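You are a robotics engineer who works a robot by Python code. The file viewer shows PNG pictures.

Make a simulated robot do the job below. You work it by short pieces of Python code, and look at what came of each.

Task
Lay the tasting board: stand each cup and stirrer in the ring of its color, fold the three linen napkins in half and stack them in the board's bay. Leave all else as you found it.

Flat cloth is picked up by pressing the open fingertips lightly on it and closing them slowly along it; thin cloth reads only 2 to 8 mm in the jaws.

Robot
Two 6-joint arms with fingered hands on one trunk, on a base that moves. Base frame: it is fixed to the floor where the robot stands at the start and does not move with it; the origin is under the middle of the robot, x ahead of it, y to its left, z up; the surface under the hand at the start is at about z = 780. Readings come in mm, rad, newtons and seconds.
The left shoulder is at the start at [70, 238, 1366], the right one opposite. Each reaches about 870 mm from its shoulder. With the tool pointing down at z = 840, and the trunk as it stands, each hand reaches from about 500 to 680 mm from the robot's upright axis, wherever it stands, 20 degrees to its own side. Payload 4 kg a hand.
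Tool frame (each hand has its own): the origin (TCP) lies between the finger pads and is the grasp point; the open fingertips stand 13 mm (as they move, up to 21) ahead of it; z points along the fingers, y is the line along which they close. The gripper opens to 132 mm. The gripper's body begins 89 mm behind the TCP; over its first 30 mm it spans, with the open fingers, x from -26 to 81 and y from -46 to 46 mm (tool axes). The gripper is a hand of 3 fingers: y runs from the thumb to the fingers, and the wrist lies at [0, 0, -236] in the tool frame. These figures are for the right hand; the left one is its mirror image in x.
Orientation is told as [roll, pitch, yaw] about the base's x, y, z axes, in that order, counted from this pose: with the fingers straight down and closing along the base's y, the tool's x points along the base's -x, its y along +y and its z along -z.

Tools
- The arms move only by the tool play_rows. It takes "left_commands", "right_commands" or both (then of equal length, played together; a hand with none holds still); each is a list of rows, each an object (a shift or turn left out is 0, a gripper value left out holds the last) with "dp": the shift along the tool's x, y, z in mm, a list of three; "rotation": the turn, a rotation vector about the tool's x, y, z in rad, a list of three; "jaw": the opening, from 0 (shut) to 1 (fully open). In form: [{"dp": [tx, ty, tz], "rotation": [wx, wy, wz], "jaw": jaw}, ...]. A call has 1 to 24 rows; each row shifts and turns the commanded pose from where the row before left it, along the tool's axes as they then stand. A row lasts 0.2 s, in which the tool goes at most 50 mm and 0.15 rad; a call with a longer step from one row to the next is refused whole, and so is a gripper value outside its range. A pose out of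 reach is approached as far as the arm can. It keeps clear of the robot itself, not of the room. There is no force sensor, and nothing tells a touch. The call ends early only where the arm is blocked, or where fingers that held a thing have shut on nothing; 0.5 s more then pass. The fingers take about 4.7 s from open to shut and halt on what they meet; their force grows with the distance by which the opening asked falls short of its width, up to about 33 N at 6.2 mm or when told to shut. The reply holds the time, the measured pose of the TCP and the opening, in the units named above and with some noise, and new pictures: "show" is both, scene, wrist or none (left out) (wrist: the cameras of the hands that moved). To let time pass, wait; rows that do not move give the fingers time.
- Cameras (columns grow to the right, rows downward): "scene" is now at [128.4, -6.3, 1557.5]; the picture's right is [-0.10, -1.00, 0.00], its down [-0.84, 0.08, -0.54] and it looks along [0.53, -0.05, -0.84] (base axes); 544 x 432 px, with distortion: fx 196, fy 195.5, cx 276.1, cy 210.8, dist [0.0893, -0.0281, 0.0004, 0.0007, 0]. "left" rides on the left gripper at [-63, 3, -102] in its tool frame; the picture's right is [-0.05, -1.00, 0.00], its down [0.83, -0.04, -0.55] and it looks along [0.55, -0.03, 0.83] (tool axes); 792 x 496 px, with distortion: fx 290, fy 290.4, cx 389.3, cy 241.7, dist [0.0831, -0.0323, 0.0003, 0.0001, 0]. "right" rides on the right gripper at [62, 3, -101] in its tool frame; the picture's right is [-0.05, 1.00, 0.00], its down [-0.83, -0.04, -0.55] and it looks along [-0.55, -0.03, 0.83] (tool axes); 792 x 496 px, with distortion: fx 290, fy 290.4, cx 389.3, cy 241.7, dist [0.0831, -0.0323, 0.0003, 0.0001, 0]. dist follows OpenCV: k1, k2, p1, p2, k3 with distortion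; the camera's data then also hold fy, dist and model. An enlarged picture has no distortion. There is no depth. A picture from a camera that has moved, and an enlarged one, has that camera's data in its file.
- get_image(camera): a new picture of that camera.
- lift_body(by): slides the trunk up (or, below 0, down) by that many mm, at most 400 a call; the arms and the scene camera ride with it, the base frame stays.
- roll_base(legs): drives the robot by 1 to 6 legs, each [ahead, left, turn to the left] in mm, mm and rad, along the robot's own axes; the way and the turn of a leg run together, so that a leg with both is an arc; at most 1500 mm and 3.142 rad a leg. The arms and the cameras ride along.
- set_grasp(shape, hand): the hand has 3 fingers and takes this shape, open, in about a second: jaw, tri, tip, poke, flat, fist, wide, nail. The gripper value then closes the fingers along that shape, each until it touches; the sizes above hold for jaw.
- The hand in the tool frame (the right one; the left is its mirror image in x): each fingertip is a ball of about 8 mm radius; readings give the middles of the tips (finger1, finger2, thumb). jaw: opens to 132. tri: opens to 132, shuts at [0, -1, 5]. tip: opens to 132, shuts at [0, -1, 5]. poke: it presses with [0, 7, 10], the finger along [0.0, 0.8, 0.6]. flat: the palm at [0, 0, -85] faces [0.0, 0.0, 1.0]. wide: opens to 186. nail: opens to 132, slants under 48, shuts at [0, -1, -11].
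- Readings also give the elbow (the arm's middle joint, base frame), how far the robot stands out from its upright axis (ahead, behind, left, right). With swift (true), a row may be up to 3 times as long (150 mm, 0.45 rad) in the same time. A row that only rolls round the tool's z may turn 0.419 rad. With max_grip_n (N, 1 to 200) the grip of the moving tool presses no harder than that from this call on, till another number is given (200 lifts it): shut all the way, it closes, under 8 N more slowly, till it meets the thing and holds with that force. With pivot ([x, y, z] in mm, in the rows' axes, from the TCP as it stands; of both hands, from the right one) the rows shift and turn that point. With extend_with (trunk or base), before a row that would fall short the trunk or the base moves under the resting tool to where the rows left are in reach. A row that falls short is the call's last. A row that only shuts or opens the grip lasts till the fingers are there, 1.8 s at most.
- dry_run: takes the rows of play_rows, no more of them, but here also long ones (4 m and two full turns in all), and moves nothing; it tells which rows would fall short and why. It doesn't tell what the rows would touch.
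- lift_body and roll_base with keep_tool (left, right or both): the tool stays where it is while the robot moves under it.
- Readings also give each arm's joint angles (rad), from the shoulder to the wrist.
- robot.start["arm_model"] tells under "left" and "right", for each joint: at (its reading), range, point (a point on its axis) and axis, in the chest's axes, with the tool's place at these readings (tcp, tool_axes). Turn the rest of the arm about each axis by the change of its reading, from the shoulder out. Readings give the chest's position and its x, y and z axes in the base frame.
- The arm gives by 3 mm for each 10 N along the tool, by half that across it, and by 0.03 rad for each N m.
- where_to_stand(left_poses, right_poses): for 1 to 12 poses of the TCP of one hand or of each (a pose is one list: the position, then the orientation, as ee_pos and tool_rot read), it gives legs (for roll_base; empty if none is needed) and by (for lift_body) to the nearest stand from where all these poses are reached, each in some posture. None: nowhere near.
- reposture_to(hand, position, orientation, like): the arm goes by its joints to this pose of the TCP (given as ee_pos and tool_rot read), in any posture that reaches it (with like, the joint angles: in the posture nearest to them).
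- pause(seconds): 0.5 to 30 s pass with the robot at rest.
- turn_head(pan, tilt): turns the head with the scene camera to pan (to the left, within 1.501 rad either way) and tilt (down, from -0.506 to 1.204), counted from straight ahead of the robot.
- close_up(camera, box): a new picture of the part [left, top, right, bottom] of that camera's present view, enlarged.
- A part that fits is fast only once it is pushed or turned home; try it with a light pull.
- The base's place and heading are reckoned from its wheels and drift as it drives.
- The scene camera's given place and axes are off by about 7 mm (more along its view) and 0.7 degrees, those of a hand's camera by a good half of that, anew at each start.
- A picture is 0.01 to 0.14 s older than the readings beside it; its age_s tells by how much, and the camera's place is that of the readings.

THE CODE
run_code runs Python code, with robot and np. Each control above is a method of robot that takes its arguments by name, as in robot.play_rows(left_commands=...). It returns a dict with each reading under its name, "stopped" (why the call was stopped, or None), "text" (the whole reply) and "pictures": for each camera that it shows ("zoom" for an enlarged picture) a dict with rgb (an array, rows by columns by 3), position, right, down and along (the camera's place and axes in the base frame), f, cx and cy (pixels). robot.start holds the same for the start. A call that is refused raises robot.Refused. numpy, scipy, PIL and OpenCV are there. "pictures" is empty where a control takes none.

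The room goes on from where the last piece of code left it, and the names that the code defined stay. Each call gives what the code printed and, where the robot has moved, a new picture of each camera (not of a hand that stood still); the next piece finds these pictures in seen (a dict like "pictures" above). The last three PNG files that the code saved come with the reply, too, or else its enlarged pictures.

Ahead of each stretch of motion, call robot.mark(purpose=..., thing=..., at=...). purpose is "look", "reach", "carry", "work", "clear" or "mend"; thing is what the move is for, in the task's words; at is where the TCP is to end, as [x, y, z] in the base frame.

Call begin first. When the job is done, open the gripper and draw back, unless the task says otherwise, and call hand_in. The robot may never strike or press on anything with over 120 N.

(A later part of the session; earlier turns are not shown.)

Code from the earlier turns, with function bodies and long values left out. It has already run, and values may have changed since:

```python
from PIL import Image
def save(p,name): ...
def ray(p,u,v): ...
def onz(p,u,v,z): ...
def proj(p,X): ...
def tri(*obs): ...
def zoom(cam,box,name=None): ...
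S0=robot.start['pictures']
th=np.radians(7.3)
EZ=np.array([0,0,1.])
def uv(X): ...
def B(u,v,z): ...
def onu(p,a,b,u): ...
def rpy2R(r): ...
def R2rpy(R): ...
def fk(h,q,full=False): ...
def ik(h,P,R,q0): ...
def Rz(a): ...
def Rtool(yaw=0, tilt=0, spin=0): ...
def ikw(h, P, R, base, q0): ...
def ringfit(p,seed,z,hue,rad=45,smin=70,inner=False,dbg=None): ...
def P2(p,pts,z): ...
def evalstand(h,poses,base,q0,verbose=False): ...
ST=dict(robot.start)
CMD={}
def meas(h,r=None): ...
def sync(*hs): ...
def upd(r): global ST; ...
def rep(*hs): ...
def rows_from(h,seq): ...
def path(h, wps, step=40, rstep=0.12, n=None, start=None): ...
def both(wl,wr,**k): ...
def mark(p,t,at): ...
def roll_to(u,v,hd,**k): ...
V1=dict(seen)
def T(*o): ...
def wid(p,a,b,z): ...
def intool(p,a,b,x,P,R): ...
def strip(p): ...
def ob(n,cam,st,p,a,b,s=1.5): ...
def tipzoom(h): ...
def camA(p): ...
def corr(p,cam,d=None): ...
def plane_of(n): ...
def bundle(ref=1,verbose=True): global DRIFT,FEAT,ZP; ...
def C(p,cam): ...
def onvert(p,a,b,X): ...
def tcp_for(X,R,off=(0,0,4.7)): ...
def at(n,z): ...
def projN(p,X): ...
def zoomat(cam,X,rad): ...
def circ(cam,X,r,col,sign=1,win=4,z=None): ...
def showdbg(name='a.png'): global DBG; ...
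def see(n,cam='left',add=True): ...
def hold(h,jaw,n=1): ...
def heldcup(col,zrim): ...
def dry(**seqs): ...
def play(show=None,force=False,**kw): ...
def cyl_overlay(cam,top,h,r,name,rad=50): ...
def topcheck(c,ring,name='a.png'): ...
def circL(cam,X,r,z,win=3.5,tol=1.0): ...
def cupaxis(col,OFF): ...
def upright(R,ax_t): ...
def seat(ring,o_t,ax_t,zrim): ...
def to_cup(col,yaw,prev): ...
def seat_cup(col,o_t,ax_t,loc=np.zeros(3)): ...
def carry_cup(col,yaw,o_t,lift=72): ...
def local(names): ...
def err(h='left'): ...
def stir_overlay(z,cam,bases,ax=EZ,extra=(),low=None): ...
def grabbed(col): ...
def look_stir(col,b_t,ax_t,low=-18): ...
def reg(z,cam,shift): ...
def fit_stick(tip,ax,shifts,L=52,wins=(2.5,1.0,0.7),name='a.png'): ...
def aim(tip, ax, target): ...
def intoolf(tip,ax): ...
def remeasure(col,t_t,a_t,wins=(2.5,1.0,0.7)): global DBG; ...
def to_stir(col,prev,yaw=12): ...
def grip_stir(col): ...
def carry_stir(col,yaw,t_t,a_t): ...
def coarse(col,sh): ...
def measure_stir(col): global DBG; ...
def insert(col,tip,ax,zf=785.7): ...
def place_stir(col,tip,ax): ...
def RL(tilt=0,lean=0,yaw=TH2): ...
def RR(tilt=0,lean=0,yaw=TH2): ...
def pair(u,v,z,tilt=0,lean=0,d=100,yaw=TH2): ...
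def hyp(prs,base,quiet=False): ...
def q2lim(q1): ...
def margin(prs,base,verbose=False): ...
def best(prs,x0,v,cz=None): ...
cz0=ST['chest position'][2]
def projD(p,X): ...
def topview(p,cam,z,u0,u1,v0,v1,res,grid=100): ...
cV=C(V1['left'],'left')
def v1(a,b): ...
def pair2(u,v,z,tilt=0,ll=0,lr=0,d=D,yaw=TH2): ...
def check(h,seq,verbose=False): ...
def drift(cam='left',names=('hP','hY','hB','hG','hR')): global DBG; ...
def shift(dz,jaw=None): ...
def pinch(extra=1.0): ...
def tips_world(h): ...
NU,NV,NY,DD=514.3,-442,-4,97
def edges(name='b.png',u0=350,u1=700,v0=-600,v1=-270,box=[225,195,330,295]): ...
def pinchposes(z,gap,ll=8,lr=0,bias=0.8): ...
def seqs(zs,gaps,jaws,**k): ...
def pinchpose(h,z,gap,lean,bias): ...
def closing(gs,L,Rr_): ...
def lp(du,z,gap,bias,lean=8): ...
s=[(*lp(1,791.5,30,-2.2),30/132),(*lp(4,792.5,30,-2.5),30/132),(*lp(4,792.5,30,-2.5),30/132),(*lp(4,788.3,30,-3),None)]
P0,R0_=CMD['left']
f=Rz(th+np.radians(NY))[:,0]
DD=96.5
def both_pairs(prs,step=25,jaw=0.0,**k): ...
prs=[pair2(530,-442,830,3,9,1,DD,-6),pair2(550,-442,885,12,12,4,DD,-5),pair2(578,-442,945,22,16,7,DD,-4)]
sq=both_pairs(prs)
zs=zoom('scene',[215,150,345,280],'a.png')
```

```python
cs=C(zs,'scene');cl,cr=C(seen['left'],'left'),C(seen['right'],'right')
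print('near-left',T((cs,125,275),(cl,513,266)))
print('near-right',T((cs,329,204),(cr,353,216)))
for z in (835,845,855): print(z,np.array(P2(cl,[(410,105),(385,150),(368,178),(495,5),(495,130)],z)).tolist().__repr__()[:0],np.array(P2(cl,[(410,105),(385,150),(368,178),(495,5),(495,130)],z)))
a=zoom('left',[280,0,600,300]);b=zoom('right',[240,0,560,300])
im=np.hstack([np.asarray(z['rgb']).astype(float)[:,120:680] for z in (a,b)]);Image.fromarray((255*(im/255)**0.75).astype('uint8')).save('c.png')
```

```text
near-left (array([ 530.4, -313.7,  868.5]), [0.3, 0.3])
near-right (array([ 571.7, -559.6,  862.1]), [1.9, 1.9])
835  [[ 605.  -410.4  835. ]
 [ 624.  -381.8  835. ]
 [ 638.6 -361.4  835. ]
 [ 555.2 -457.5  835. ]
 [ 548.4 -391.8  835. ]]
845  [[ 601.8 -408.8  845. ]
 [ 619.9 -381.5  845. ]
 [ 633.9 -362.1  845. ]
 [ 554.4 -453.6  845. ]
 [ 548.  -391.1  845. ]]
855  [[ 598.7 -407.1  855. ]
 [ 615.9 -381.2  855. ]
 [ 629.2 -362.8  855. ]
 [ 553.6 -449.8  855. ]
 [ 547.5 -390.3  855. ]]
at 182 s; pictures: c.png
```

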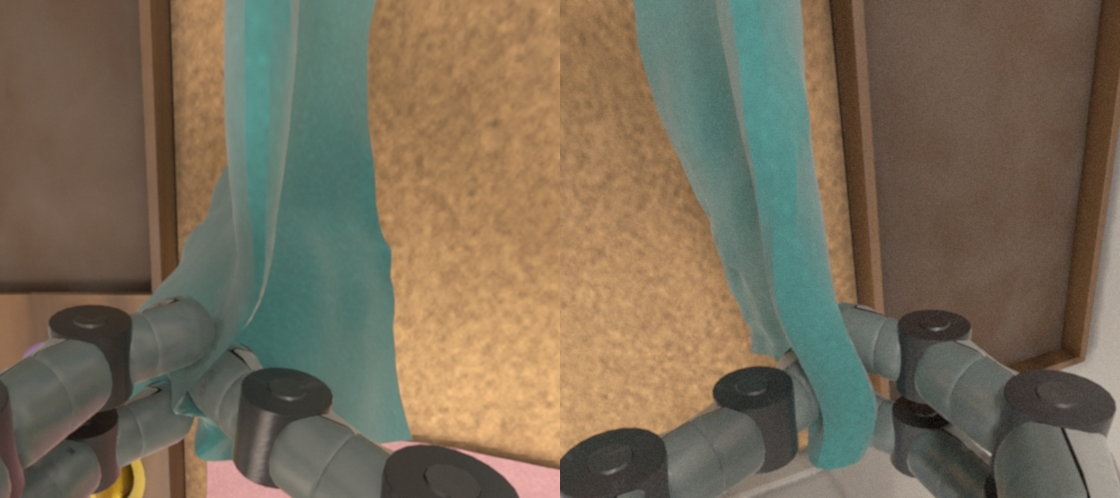

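```python
BV=-501.5
def laypath(ll,lr,d=DD):
    return [pair2(680,BV,875,9,ll,lr,d),pair2(720,BV,842,12,ll,lr,d),pair2(770,BV,818,16,ll,lr,d),pair2(755,BV,880,22,ll,lr,d)]
for ll,lr in ((12,5),(15,7)):
    for v in (-330,):
        for cz in (1190,1230): print(ll,lr,v,cz,best(laypath(ll,lr),np.array([110.,-17]),v,cz))
```

```text
12 5 -330 1190 (array([104.5, -20.5]), np.float64(-0.034))
12 5 -330 1230 (array([113.3, -21.1]), np.float64(-0.057))
15 7 -330 1190 (array([106. , -20.3]), np.float64(-0.014))
15 7 -330 1230 (array([118.3, -21. ]), np.float64(-0.043))
at 182 s; pictures: none, as the robot has not moved
```

```python
margin(laypath(15,7),(106,-330,-20.3,1190),True)
def laypath(ll,lr,d=DD,tA=9,tC=20,uA=690):
    return [pair2(uA,BV,872,tA,ll,lr,d),pair2(725,BV,842,(tA+tC)/2,ll,lr,d),pair2(772,BV,818,tC,ll,lr,d),pair2(755,BV,880,tC+3,ll,lr,d)]
for tA,tC in ((9,20),(12,22),(12,25)):
    for cz in (1150,1190): print(tA,tC,cz,best(laypath(15,8,DD,tA,tC),np.array([95.,-19]),-335,cz))
```

```text
left [ 678.5 -405.   875. ] [0.48, -0.22, 0.0, 1.76, -0.03, -2.0, 0.41] -0.013
right [ 681.5 -598.   875. ] [0.82, -0.31, 0.0, 1.16, -0.07, -1.86, -0.19] -0.014
left [ 718.5 -405.   842. ] [0.5, -0.16, 0.0, 1.61, 0.01, -1.82, 0.4] 0.054
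right [ 721.5 -598.   842. ] [0.9, -0.29, 0.0, 0.9, -0.03, -1.63, -0.17] 0.024
left [ 768.5 -405.   818. ] [0.56, -0.11, 0.0, 1.42, 0.04, -1.63, 0.38] 0.126
right [ 771.5 -598.   818. ] [1.17, -0.27, 0.0, 0.3, 0.06, -1.23, -0.16] -0.012
left [ 753.5 -405.   880. ] [0.53, -0.17, 0.0, 1.65, -0.06, -1.74, 0.35] 0.051
right [ 756.5 -598.   880. ] [0.9, -0.3, 0.0, 0.98, -0.0, -1.54, -0.19] 0.019
9 20 1150 (array([ 66.6, -15. ]), np.float64(0.023))
9 20 1190 (array([ 92.9, -18.9]), np.float64(0.028))
12 22 1150 (array([ 68. , -16.8]), np.float64(0.027))
12 22 1190 (array([ 86.8, -19.3]), np.float64(0.022))
12 25 1150 (array([ 57.5, -16.2]), np.float64(0.04))
12 25 1190 (array([ 78.3, -19. ]), np.float64(0.037))
at 182 s; pictures: none, as the robot has not moved
```

```python
Image.fromarray(np.asarray(S0['left']['rgb']).astype('uint8')[296:496,592:792]).resize((800,800),Image.BICUBIC).save('a.png')
Image.fromarray(np.asarray(V1['left']['rgb']).astype('uint8')[250:450,500:700]).resize((800,800),Image.BICUBIC).save('b.png')
```

```text
at 182 s; pictures: a.png, b.png
```

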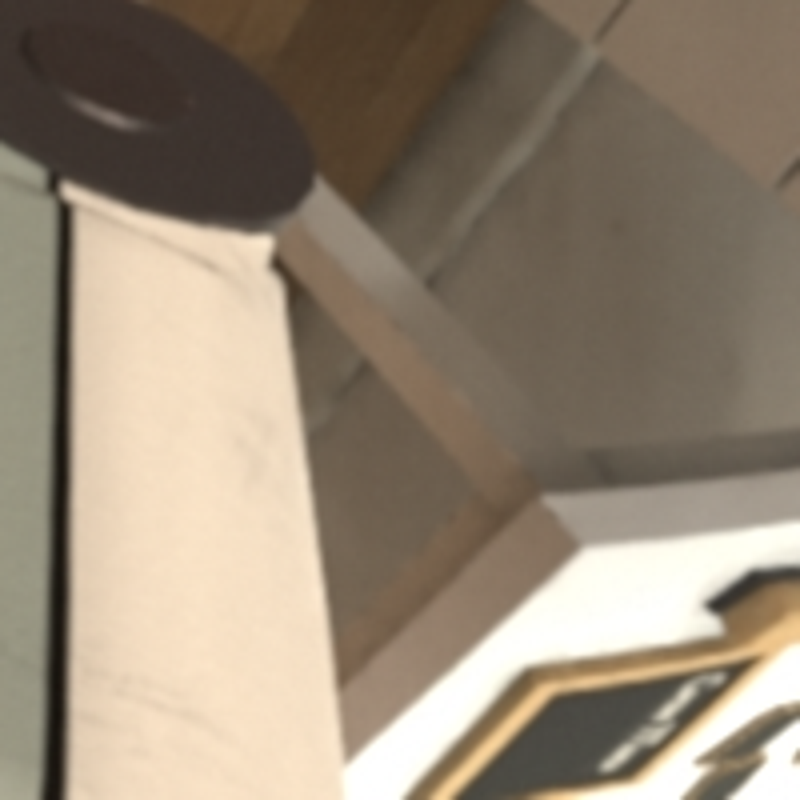

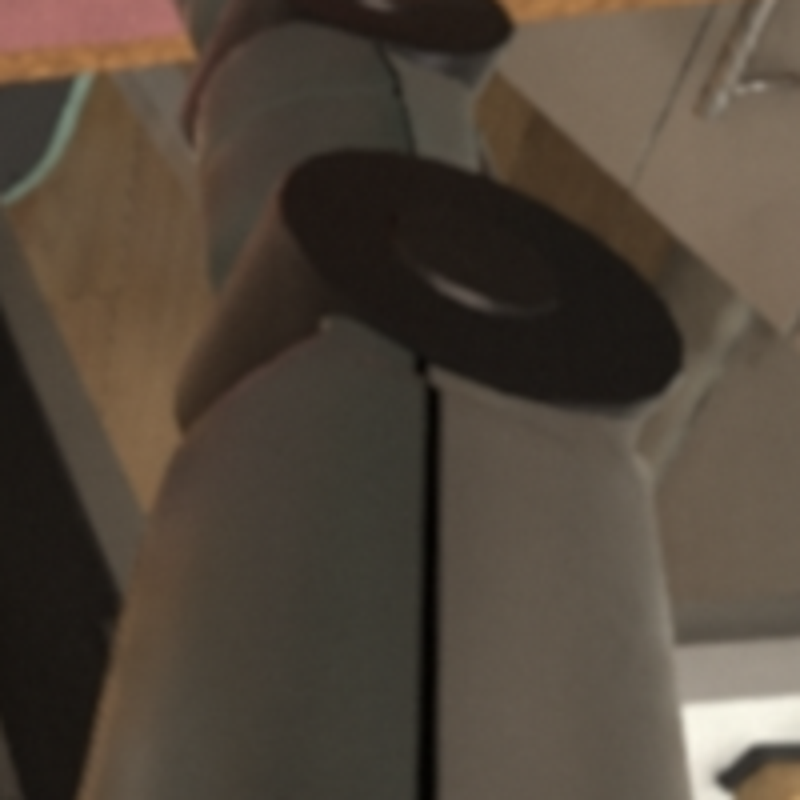

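```python
c0_=C(S0['left'],'left')
def az(p,a,b):
    o,d=ray(p,a,b);return uv(o)[:2],uv(d)[:2]/np.linalg.norm(d[:2])
def inter(a,b):
    t=np.linalg.solve(np.c_[a[1],-b[1]],b[0]-a[0]);return a[0]+a[1]*t[0]
s0=lambda x,y:(592+x/4-.375,296+y/4-.375);s1=lambda x,y:(500+x/4-.375,250+y/4-.375)
for n,p,q in (('left edge',(400,385),(145,135)),('mid',(410,338),(165,110))):
    print(n,inter(az(c0_,*s0(*p)),az(cV,*s1(*q))))
print('corner',uv(onz(c0_,*s0(583,546),738)))
for p in ((400,385),(410,338),(400,262)):
    o,d=az(c0_,*s0(*p));print([ (o+d*(u-o[0])/d[0]).round().tolist() for u in (-90,-130,-170)])
```

```text
left edge [-173.  -478.8]
mid [-170.3 -506.4]
corner [-108.9 -444.5  738. ]
[[-90.0, -405.0], [-130.0, -440.0], [-170.0, -476.0]]
[[-90.0, -432.0], [-130.0, -469.0], [-170.0, -506.0]]
[[-90.0, -464.0], [-130.0, -504.0], [-170.0, -543.0]]
at 182 s; pictures: none, as the robot has not moved
```

```python
def at_stand(pr,base):
    # the world poses now that become pr once the base has rolled to 'base'
    x,y,a=ST['robot x, y, heading'];dR=Rz(a-(th+np.radians(base[2])));return tuple((np.array([x,y,0])+dR@(P-B(base[0],base[1],0)),dR@R) for P,R in pr)
LP=laypath(15,10,DD,10,21,688)
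print(best(LP,np.array([90.,-19]),-333,cz0))
BS=(89,-333,-19.2)
print(margin(LP,BS+(cz0,)))
A0=at_stand(LP[0],BS);print(uv(A0[0][0]),uv(A0[1][0]))
sq=both_pairs([A0],step=22)
for h in sq: check(h,sq[h])
print(dry(**sq))
```

```text
(array([ 96.2, -20.1]), np.float64(0.026))
0.0025299213071832364
[ 516.9 -324.2  872. ] [ 523.  -517.1  872. ]
left n 6 err 0.0 margin 0.07 body 0.021 maxdq 0.04 q [0.53, -0.2, 0.0, 1.67, -0.01, -1.94, 0.4]
right n 6 err 0.0 margin 0.13 body 0.048 maxdq 0.05 q [0.88, -0.27, 0.0, 1.04, 0.03, -1.79, -0.16]
True
at 182 s; pictures: scene
```

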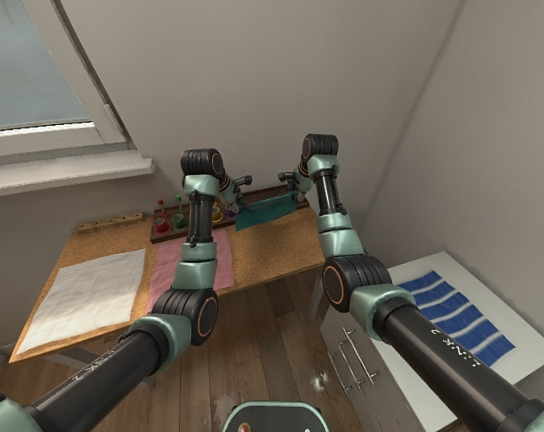

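```python
BS=(95,-333,-20)
A0=at_stand(LP[0],BS)
mark('carry','teal napkin',LP[2][0][0])
play(**both_pairs([A0],step=22));rep()
Z_a=zoom('scene',[215,170,345,290],'a.png')
r=roll_to(*BS);rep();print(uv(np.r_[ST['robot x, y, heading'][:2],0]),np.degrees(ST['robot x, y, heading'][2]-th))
zs=zoom('scene',[215,150,345,280],'b.png')
```

```text
left uvz [ 511.5 -316.   870.4] cmd-meas [ 0.3 -0.   1.6] rot err 0.005 gap 0.0 q [0.497, -0.201, 0.0, 1.728, -0.012, -1.957, 0.407] tips [[-10.9, 0.5, 5.4], [12.3, 3.9, 4.2], [-0.1, -10.7, 3.2]]
right uvz [ 519.2 -507.9  870.8] cmd-meas [ 1.3 -0.9  1.2] rot err 0.004 gap 3.8 q [0.846, -0.286, 0.0, 1.101, 0.014, -1.819, -0.171] tips [[11.7, 7.0, 3.1], [-12.7, 6.1, 2.8], [0.0, -4.1, 1.0]]
t 184.3 chest [-42.1, -269.9, 1190.5] base [-47.7, -269.8, -0.192]
left uvz [ 685.3 -406.6  870.8] cmd-meas [0. 0. 0.] rot err 0.000 gap 0.0 q [0.497, -0.201, 0.0, 1.728, -0.012, -1.957, 0.407] tips [[-10.9, 0.5, 5.4], [12.3, 3.9, 4.2], [-0.1, -10.7, 3.2]]
right uvz [ 687.  -599.   871.4] cmd-meas [0. 0. 0.] rot err 0.000 gap 3.8 q [0.846, -0.286, 0.0, 1.101, 0.014, -1.819, -0.169] tips [[11.7, 7.0, 3.1], [-12.7, 6.1, 2.8], [0.0, -4.1, 1.0]]
t 186.6 chest [141.2, -319.1, 1190.5] base [134.9, -318.5, -0.23]
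[  93.3 -333.1    0. ] -20.478029288008937
at 187 s; pictures: scene, right, left, a.png, b.png
```

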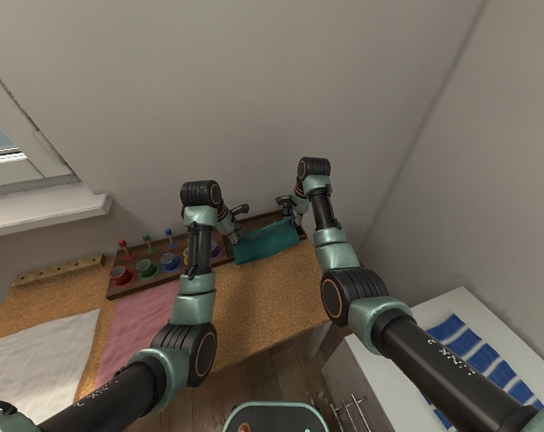

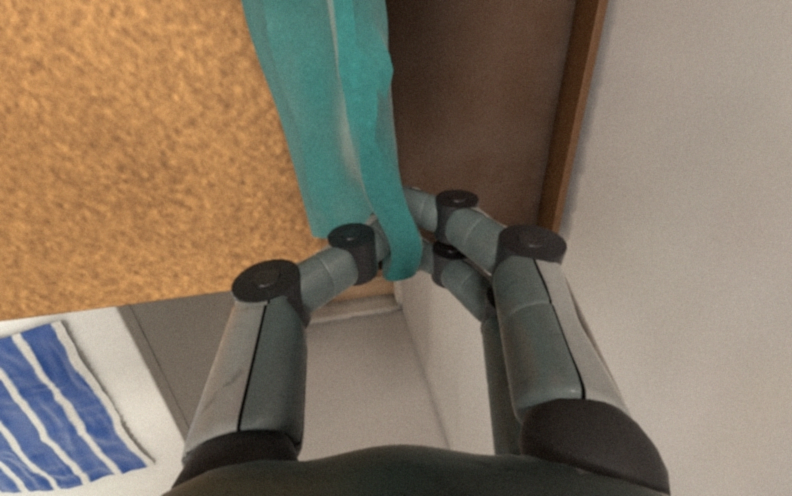

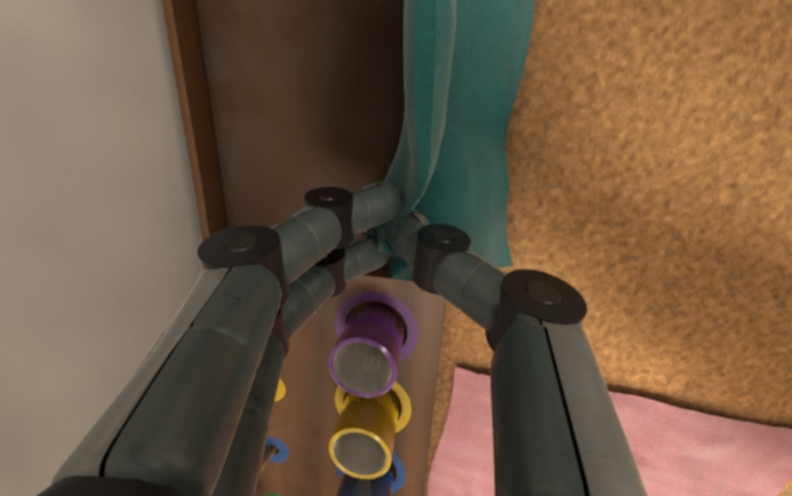

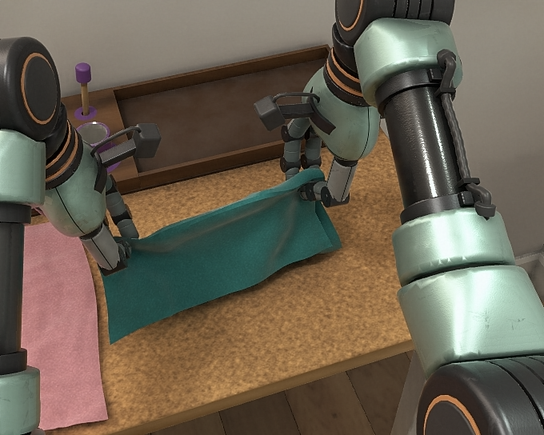

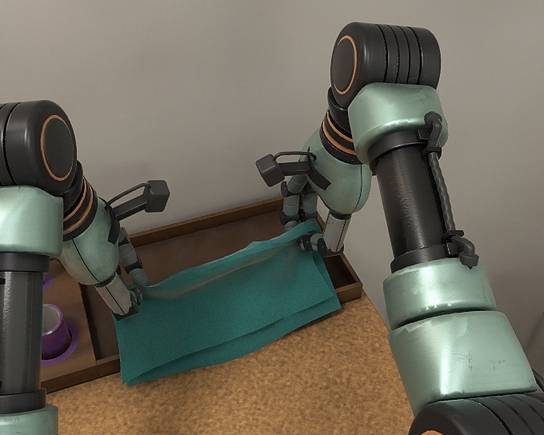

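```python
cs=C(zs,'scene');cl,cr=C(seen['left'],'left'),C(seen['right'],'right')
c,r_,k,z,px=circ('left',at('rP',842),17.5,'P',1,win=6);print('purple cup',uv(c),r_,k);DBG=[]
print('far rim L',np.array(P2(cl,[(163,2),(203,232),(178,2)],804.4)),'R',np.array(P2(cr,[(607,2),(558,232),(594,2)],804.4)))
print('scene',np.array(P2(cs,[(362,283),(42,377)],804.4)))
def layto(prs,step=16):
    sq=both_pairs(prs,step=step)
    for h in sq: check(h,sq[h])
    play(**sq);rep()
layto([pair2(722,BV,843,15,15,10,DD),pair2(748,BV,828,18,15,10,DD)])
zs=zoom('scene',[215,170,335,280],'b.png')
```

```text
purple cup [ 695.1 -316.7  842. ] 17.392541320431587 90
far rim L [[ 822.  -504.2  804.4]
 [ 819.3 -374.8  804.4]
 [ 812.9 -504.4  804.4]] R [[ 825.  -503.4  804.4]
 [ 827.3 -641.6  804.4]
 [ 817.  -503.4  804.4]]
scene [[ 658.3 -661.   804.4]
 [ 655.9 -301.4  804.4]]
left n 6 err 0.0 margin 0.09 body 0.030 maxdq 0.06 q [0.52, -0.13, 0.0, 1.52, 0.0, -1.65, 0.37]
right n 6 err 0.0 margin 0.12 body 0.029 maxdq 0.09 q [0.98, -0.26, 0.0, 0.69, 0.08, -1.41, -0.2]
left uvz [ 747.1 -404.9  827.7] cmd-meas [-0.6 -0.1  0.3] rot err 0.006 gap 0.0 q [0.511, -0.136, 0.0, 1.538, 0.0, -1.665, 0.367] tips [[-10.9, 0.5, 5.4], [12.3, 3.9, 4.2], [-0.1, -10.7, 3.2]]
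right uvz [ 750.  -598.5  827.5] cmd-meas [-0.5  0.5  0.5] rot err 0.004 gap 3.8 q [0.956, -0.265, 0.0, 0.738, 0.073, -1.431, -0.201] tips [[11.7, 7.0, 3.1], [-12.7, 6.1, 2.8], [0.0, -4.1, 1.0]]
t 188.4 chest [141.8, -319.1, 1190.5] base [135.0, -318.5, -0.23]
at 188 s; pictures: scene, right, left, b.png
```

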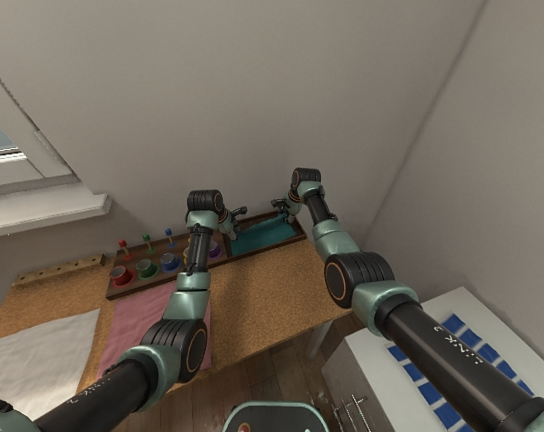

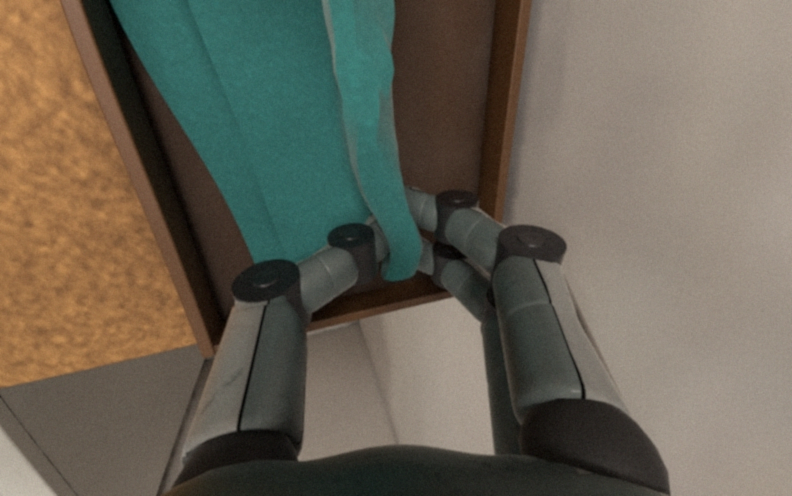

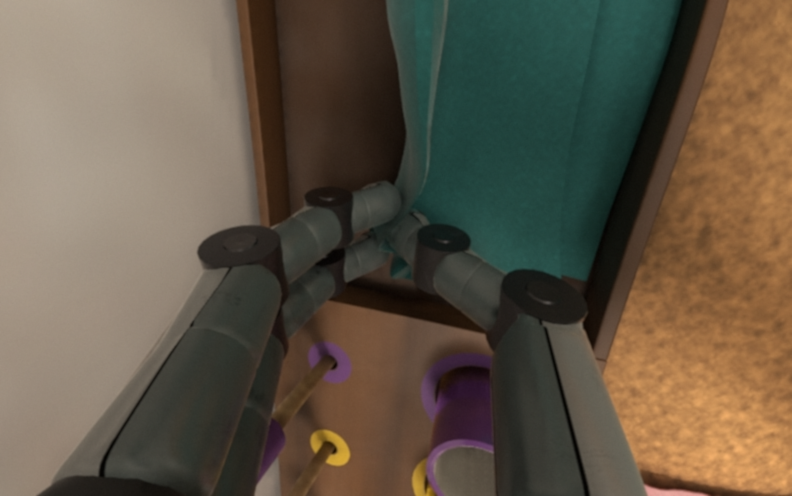

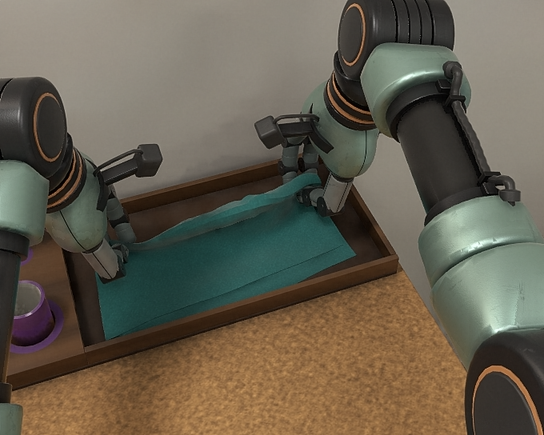

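```python
layto([pair2(768,BV-2,811,21,15,10,DD)],step=10)
def bayview(name='a.png',z=790):
    zs=zoom('scene',[215,170,335,280]);L=robot.get_image(camera='left')['pictures']['left'];Rr_=robot.get_image(camera='right')['pictures']['right']
    a,b,c=[topview(p,cm,z,630,850,-680,-320,0.55,50) for p,cm in ((L,'left'),(Rr_,'right'),(zs,'scene'))]
    w=a.shape[1]//2;Image.fromarray(np.vstack([np.hstack([a[:,:w],b[:,w:]]),c])).save(name);return zs
save(bayview(),'b.png')
```

```text
left n 4 err 0.0 margin 0.27 body 0.090 maxdq 0.04 q [0.52, -0.12, 0.0, 1.45, -0.0, -1.53, 0.36]
right n 4 err 0.0 margin 0.14 body 0.074 maxdq 0.07 q [1.05, -0.25, 0.0, 0.49, 0.12, -1.23, -0.22]
left uvz [ 766.5 -406.8  811.1] cmd-meas [-0.  -0.2 -0.1] rot err 0.004 gap 0.0 q [0.511, -0.124, 0.0, 1.468, -0.002, -1.545, 0.354] tips [[-10.9, 0.5, 5.4], [12.3, 3.9, 4.2], [-0.1, -10.7, 3.2]]
right uvz [ 770.3 -600.   810.1] cmd-meas [-0.8  0.1  0.9] rot err 0.001 gap 3.8 q [1.021, -0.253, 0.0, 0.552, 0.11, -1.257, -0.223] tips [[12.0, 5.8, 2.6], [-12.7, 6.1, 2.8], [0.0, -4.1, 1.0]]
t 189.7 chest [141.9, -319.2, 1190.5] base [135.0, -318.5, -0.23]
at 190 s; pictures: scene, right, left, a.png, b.png
```

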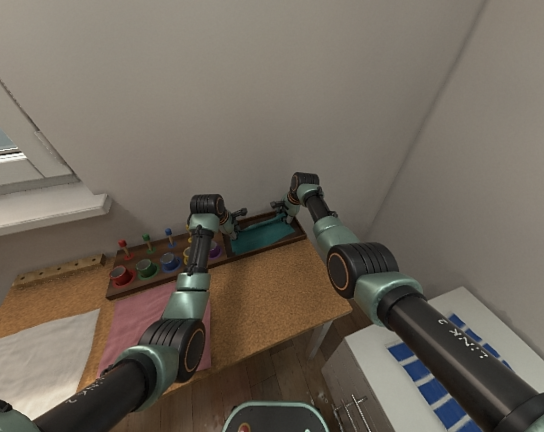

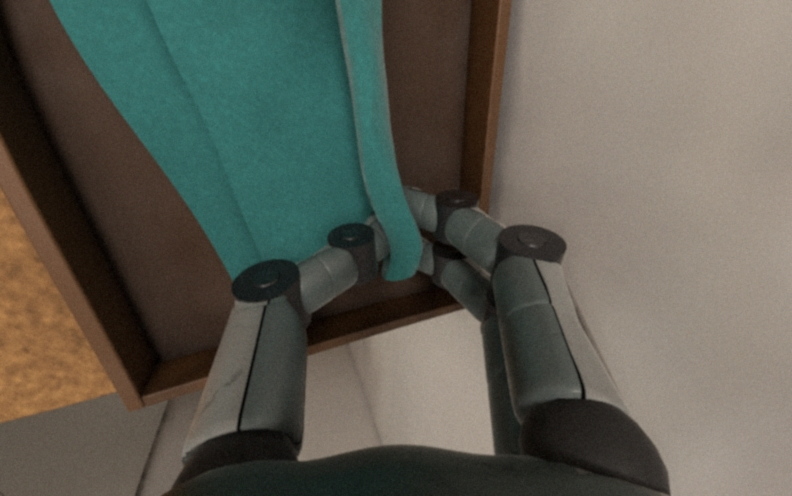

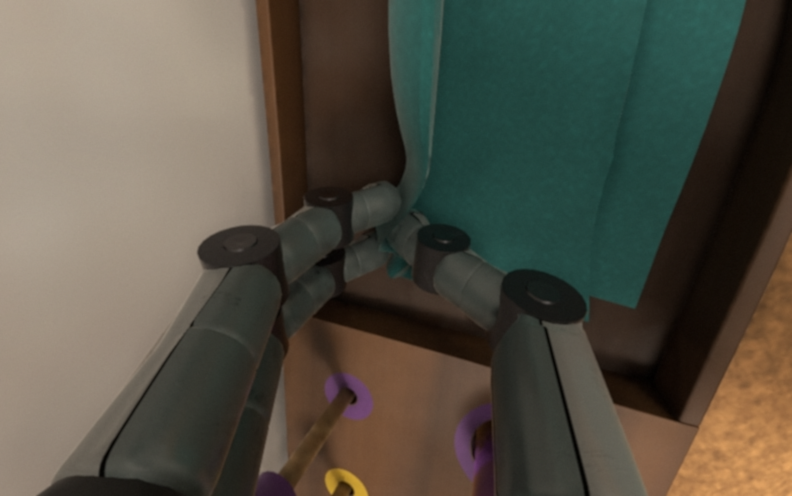

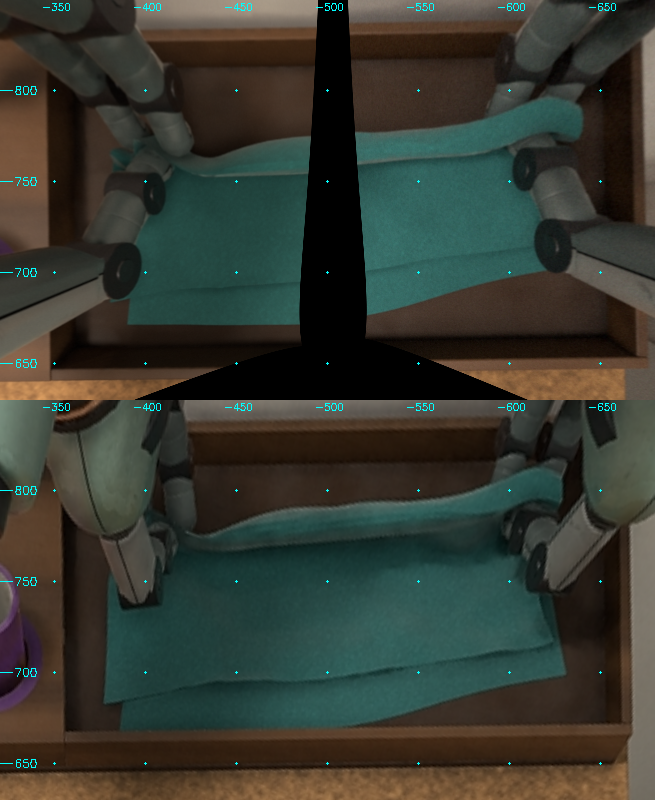

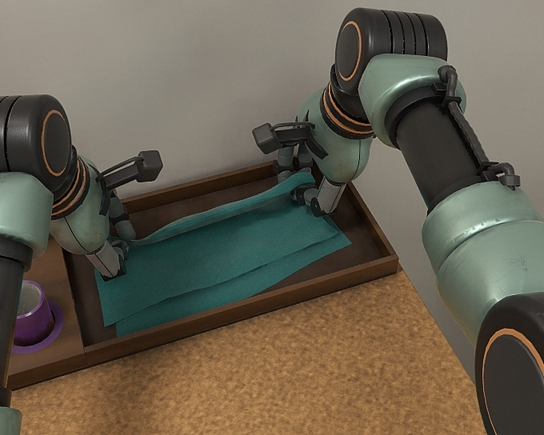

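```python
Pl,Rl=CMD['left'];Pr,Rr=CMD['right']
sq=both([(Pl+B(3,0,0),Rl,0.0)],[(Pr+B(-19,1,0),Rr,0.0)],step=7)
play(**sq);rep()
save(bayview(),'b.png')
```

```text
left uvz [ 769.4 -407.4  810.6] cmd-meas [0.1 0.4 0.4] rot err 0.005 gap 0.0 q [0.522, -0.12, 0.0, 1.45, 0.002, -1.538, 0.354] tips [[-12.3, -0.2, 5.2], [11.8, 2.3, 3.3], [-0.1, -10.7, 3.2]]
right uvz [ 751.2 -598.6  810.9] cmd-meas [-0.7 -0.4  0.1] rot err 0.003 gap 3.8 q [0.89, -0.262, 0.0, 0.794, 0.079, -1.372, -0.225] tips [[12.0, 5.8, 2.6], [-12.7, 6.1, 2.8], [0.0, -4.1, 1.0]]
t 190.9 chest [141.6, -319.2, 1190.5] base [135.0, -318.5, -0.23]
at 191 s; pictures: scene, right, a.png, b.png
```

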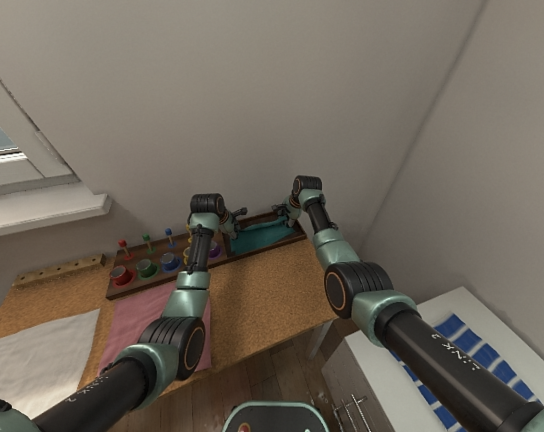

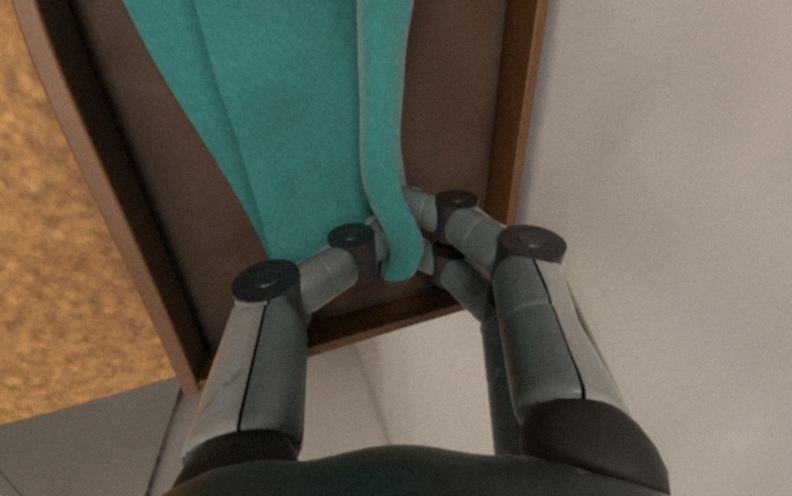

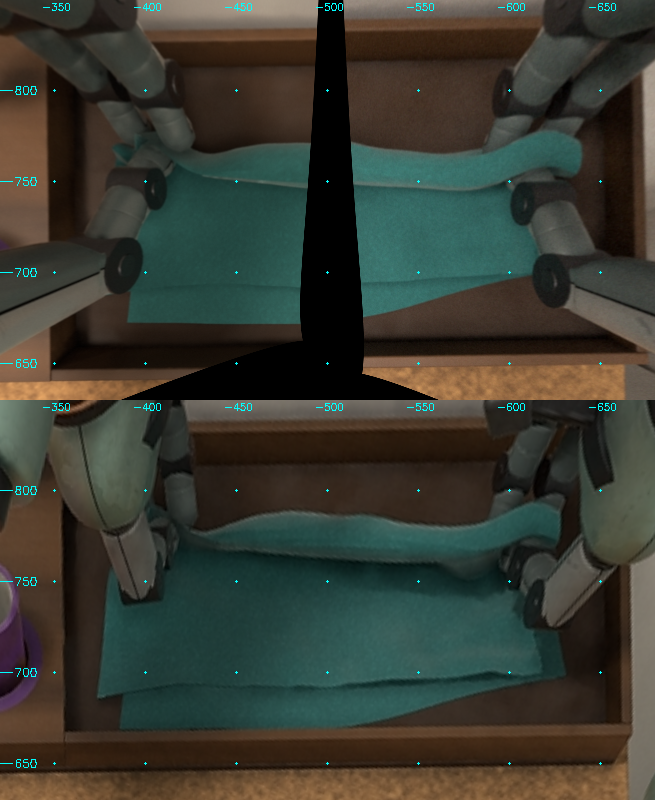

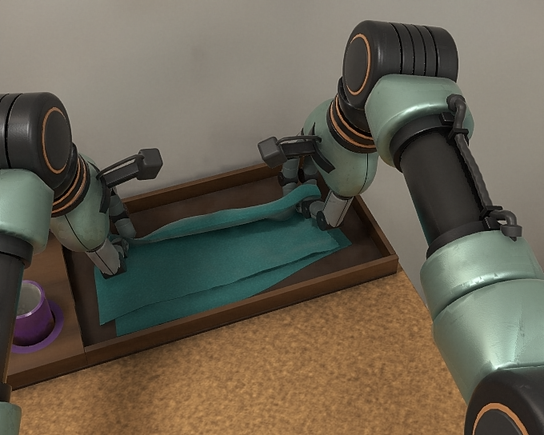

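```python
Pl,Rl=CMD['left'];Pr,Rr=CMD['right']
sq=both([(Pl+B(-14,0,0),Rl,0.0)],[(Pr+B(-4,0,0),Rr,0.0)],step=7)
play(**sq);rep()
bayview('c.png')
mark('clear','teal napkin',CMD['left'][0]+EZ*70)
play(**{h:hold(h,40/132) for h in ('left','right')});rep()
save(bayview(),'b.png')
```

```text
left uvz [ 755.8 -407.5  810.9] cmd-meas [-0.4  0.5  0.1] rot err 0.005 gap 0.0 q [0.482, -0.14, 0.0, 1.513, -0.017, -1.559, 0.351] tips [[-12.3, -0.2, 5.2], [12.3, 3.8, 4.6], [-0.1, -10.7, 3.2]]
right uvz [ 747.  -598.7  810.4] cmd-meas [-0.5 -0.3  0.6] rot err 0.001 gap 3.8 q [0.869, -0.264, 0.0, 0.833, 0.073, -1.389, -0.227] tips [[12.0, 5.8, 2.6], [-12.7, 6.1, 2.8], [0.0, -4.1, 1.0]]
t 191.8 chest [141.6, -319.3, 1190.5] base [135.0, -318.5, -0.23]
left uvz [ 756.1 -407.3  810.9] cmd-meas [-0.6  0.3  0.1] rot err 0.005 gap 40.6 q [0.482, -0.138, 0.0, 1.511, -0.017, -1.559, 0.351] tips [[-12.0, 28.8, 5.2], [12.5, 29.1, 5.2], [-0.3, -29.2, 4.7]]
right uvz [ 747.4 -598.6  810.7] cmd-meas [-0.9 -0.4  0.3] rot err 0.002 gap 41.0 q [0.869, -0.264, 0.0, 0.831, 0.075, -1.389, -0.227] tips [[11.7, 28.7, 3.9], [-11.9, 27.9, 5.0], [-0.2, -29.1, 3.7]]
t 192.9 chest [141.7, -319.2, 1190.5] base [135.0, -318.5, -0.23]
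at 193 s; pictures: scene, right, left, c.png, a.png, b.png
```

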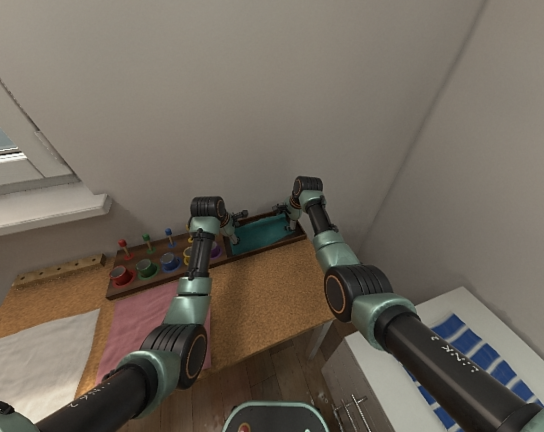

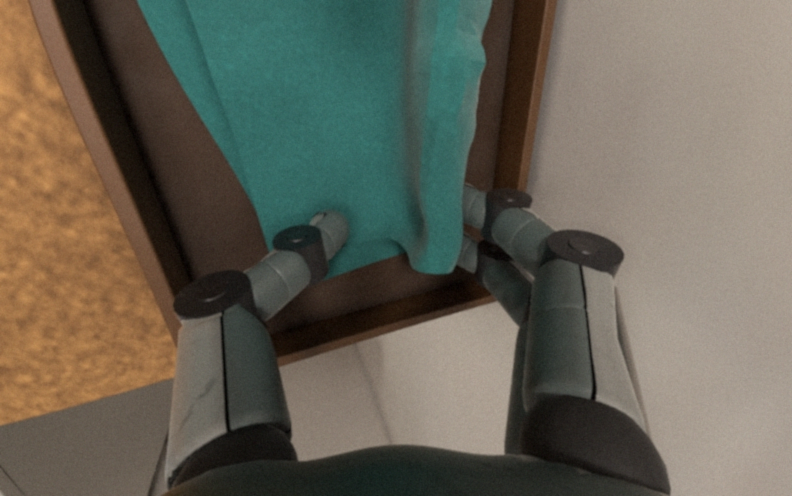

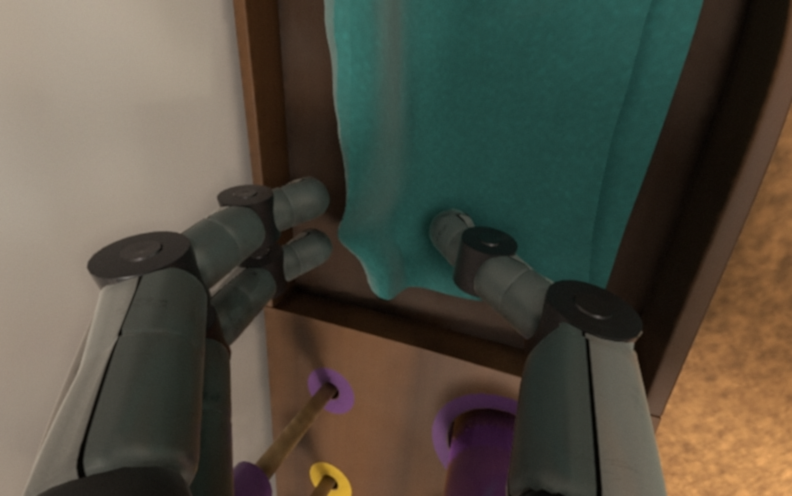

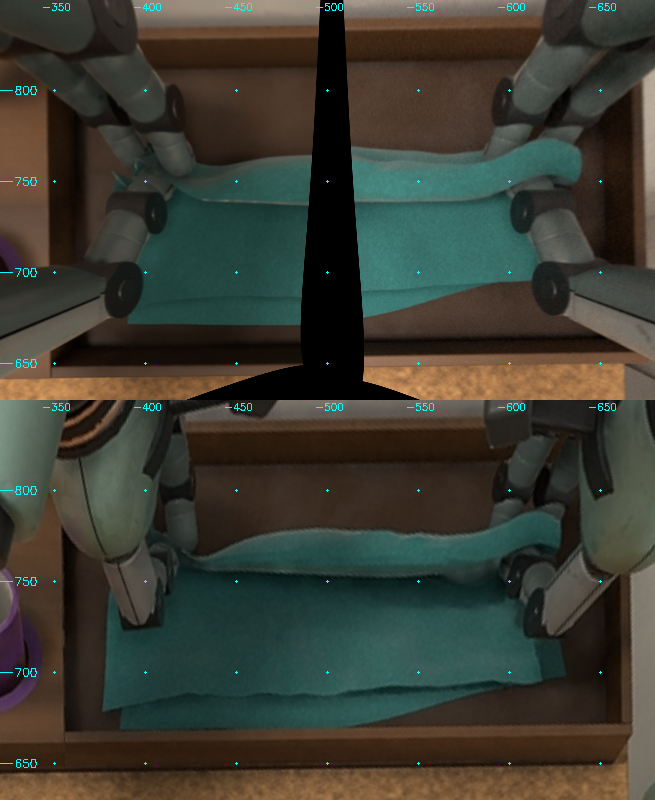

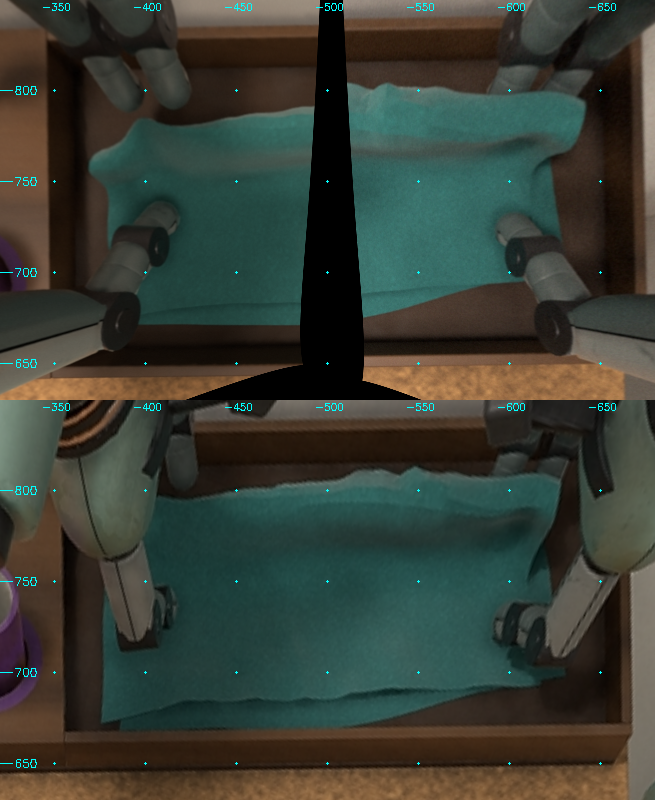

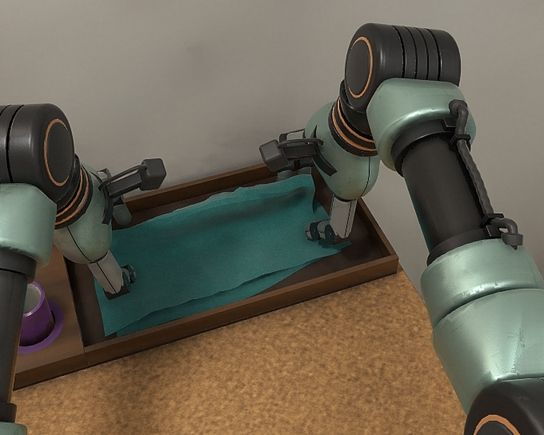

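```python
DD=96
def pickset(u,v,ll=0,lr=0,yaw=0): return [pair2(u,v,812,3,ll,lr,DD,yaw),pair2(u,v,793,0,ll,lr,DD,yaw),pair2(u+10,v,880,11,ll+7,lr+7,DD,yaw)]
for l in (0,2): print(l,best(pickset(511,-151,l,l),np.array([-120.,0]),-151,cz0))
Pl,Rl=CMD['left'];Pr,Rr=CMD['right']
UP=pair2(738,BV,890,22,15,10,DD)
sq=both([(Pl+B(8,0,14),Rl,62/132,7),(Pl+B(10,0,45),Rl,84/132,14),(*UP[0],84/132,20)],[(Pr+B(14,0,10),Rr,62/132,7),(Pr+B(20,0,42),Rr,84/132,14),(*UP[1],84/132,20)])
for h in sq: check(h,sq[h])
play(**sq);rep()
save(bayview(),'b.png')
```

```text
0 (array([-145.2,    0.1]), np.float64(0.065))
2 (array([-144.2,    0.1]), np.float64(0.074))
left n 8 err 0.0 margin 0.22 body 0.040 maxdq 0.08 q [0.53, -0.19, 0.0, 1.69, -0.07, -1.77, 0.34]
right n 8 err 0.0 margin 0.12 body 0.032 maxdq 0.17 q [0.89, -0.28, 0.0, 1.03, 0.06, -1.59, -0.2]
left uvz [ 736.6 -405.9  889.7] cmd-meas [-0.1  0.4  0.3] rot err 0.004 gap 81.3 q [0.525, -0.19, 0.0, 1.707, -0.077, -1.78, 0.339] tips [[-12.3, 50.1, 5.2], [12.2, 49.0, 4.7], [0.1, -50.4, 4.2]]
right uvz [ 739.3 -597.7  889.6] cmd-meas [0.2 0.2 0.4] rot err 0.004 gap 83.2 q [0.88, -0.288, 0.0, 1.058, 0.052, -1.611, -0.199] tips [[12.3, 49.4, 4.7], [-11.0, 49.6, 4.8], [0.8, -51.2, 4.0]]
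t 195.1 chest [141.4, -319.3, 1190.5] base [135.0, -318.5, -0.23]
at 195 s; pictures: scene, right, left, a.png, b.png
```

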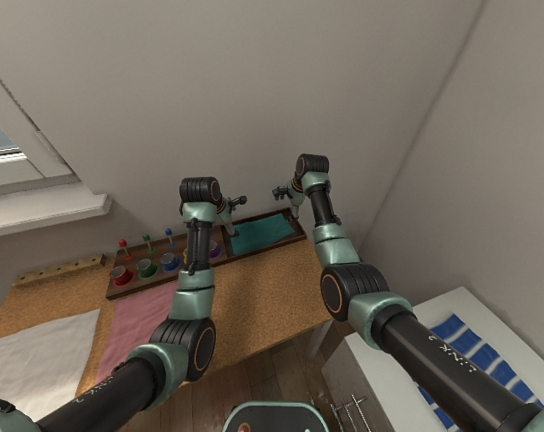

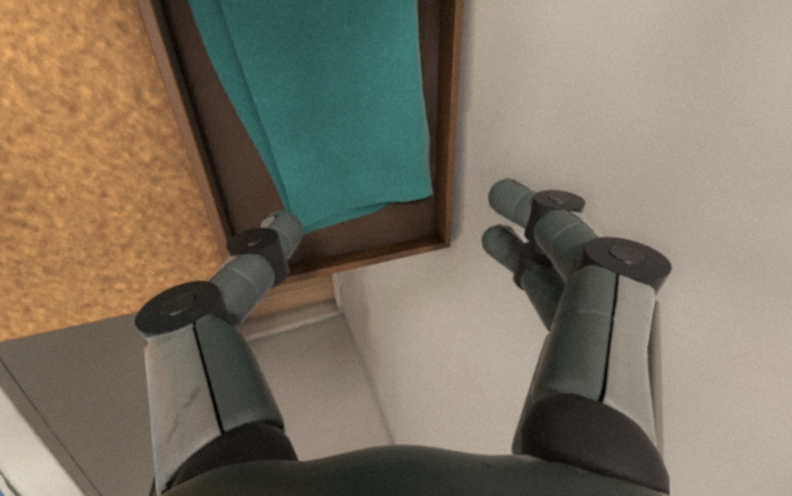

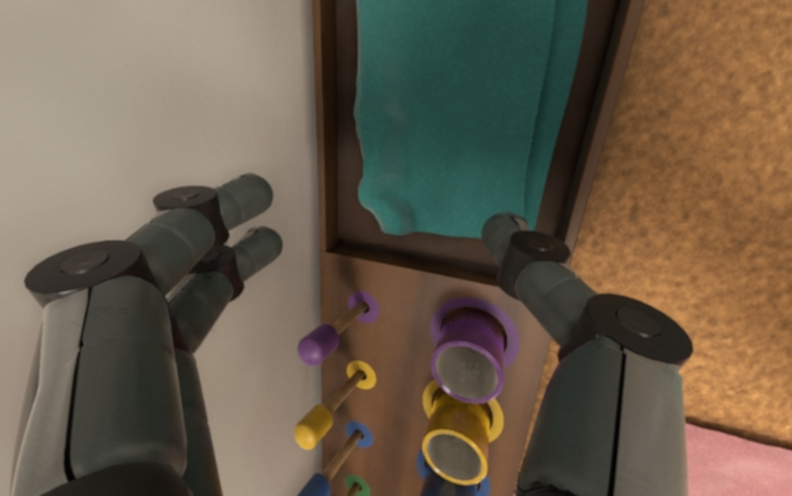

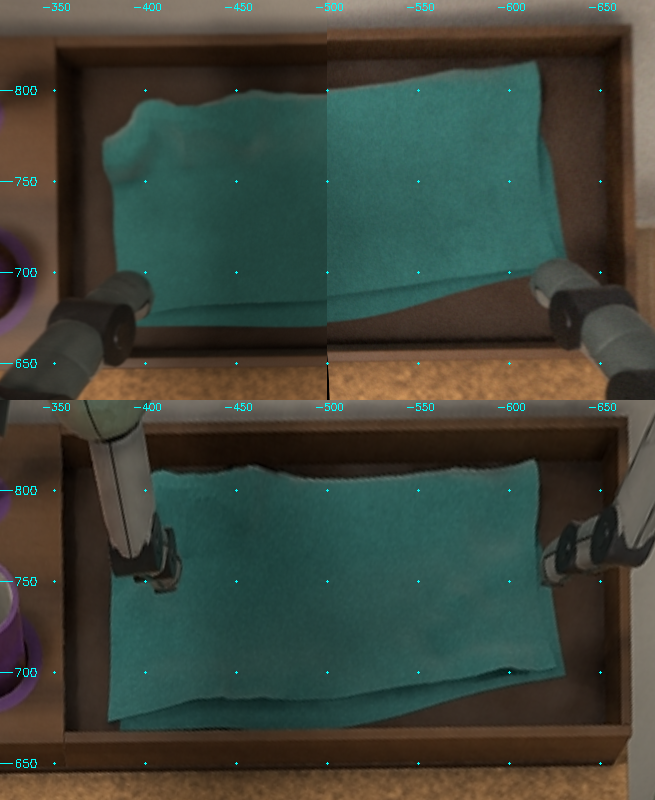

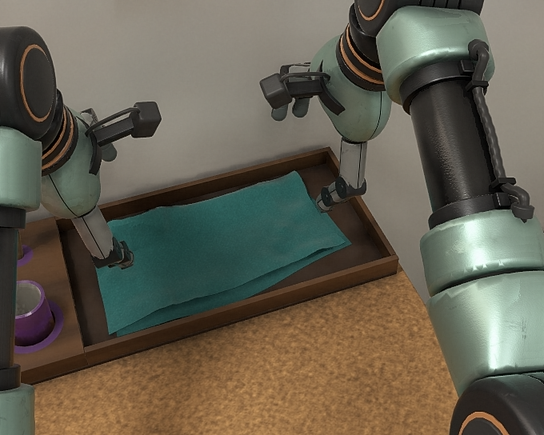

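```python
mark('reach','pink napkin',B(511,-55,793))
r=roll_to(-140,-151,0);rep();print(uv(np.r_[ST['robot x, y, heading'][:2],0]),np.degrees(ST['robot x, y, heading'][2]-th))
PBOX=[215,175,335,290]
zs=edges('b.png',350,700,-315,15,PBOX);save(zs,'a.png')
drift('left');drift('scene')
```

```text
left uvz [478.1   1.1 889.4] cmd-meas [0. 0. 0.] rot err 0.000 gap 81.3 q [0.525, -0.19, 0.0, 1.705, -0.077, -1.78, 0.34] tips [[-12.3, 50.1, 5.2], [12.2, 49.0, 4.7], [0.1, -50.4, 4.2]]
right uvz [ 547.2 -177.5  889. ] cmd-meas [0. 0. 0.] rot err 0.000 gap 83.2 q [0.878, -0.288, 0.0, 1.059, 0.054, -1.607, -0.199] tips [[12.3, 49.4, 4.7], [-11.0, 49.6, 4.8], [0.8, -51.2, 4.0]]
t 197.8 chest [-123.5, -170.1, 1190.5] base [-130.1, -173.1, 0.13]
[-151.  -155.2    0. ] 0.1484513367007015
hP [-0.9  5.3  0. ] 12.36 32
hY [-4.2  2.1  0. ] 12.47 24
hB [-0.4  4.1  0. ] 12.28 20
hG [-2.7 -7.1  0. ] 13.79 47
hR [-1.9 -6.9  0. ] 13.95 71
at 198 s; pictures: scene, right, left, b.png, a.png
```

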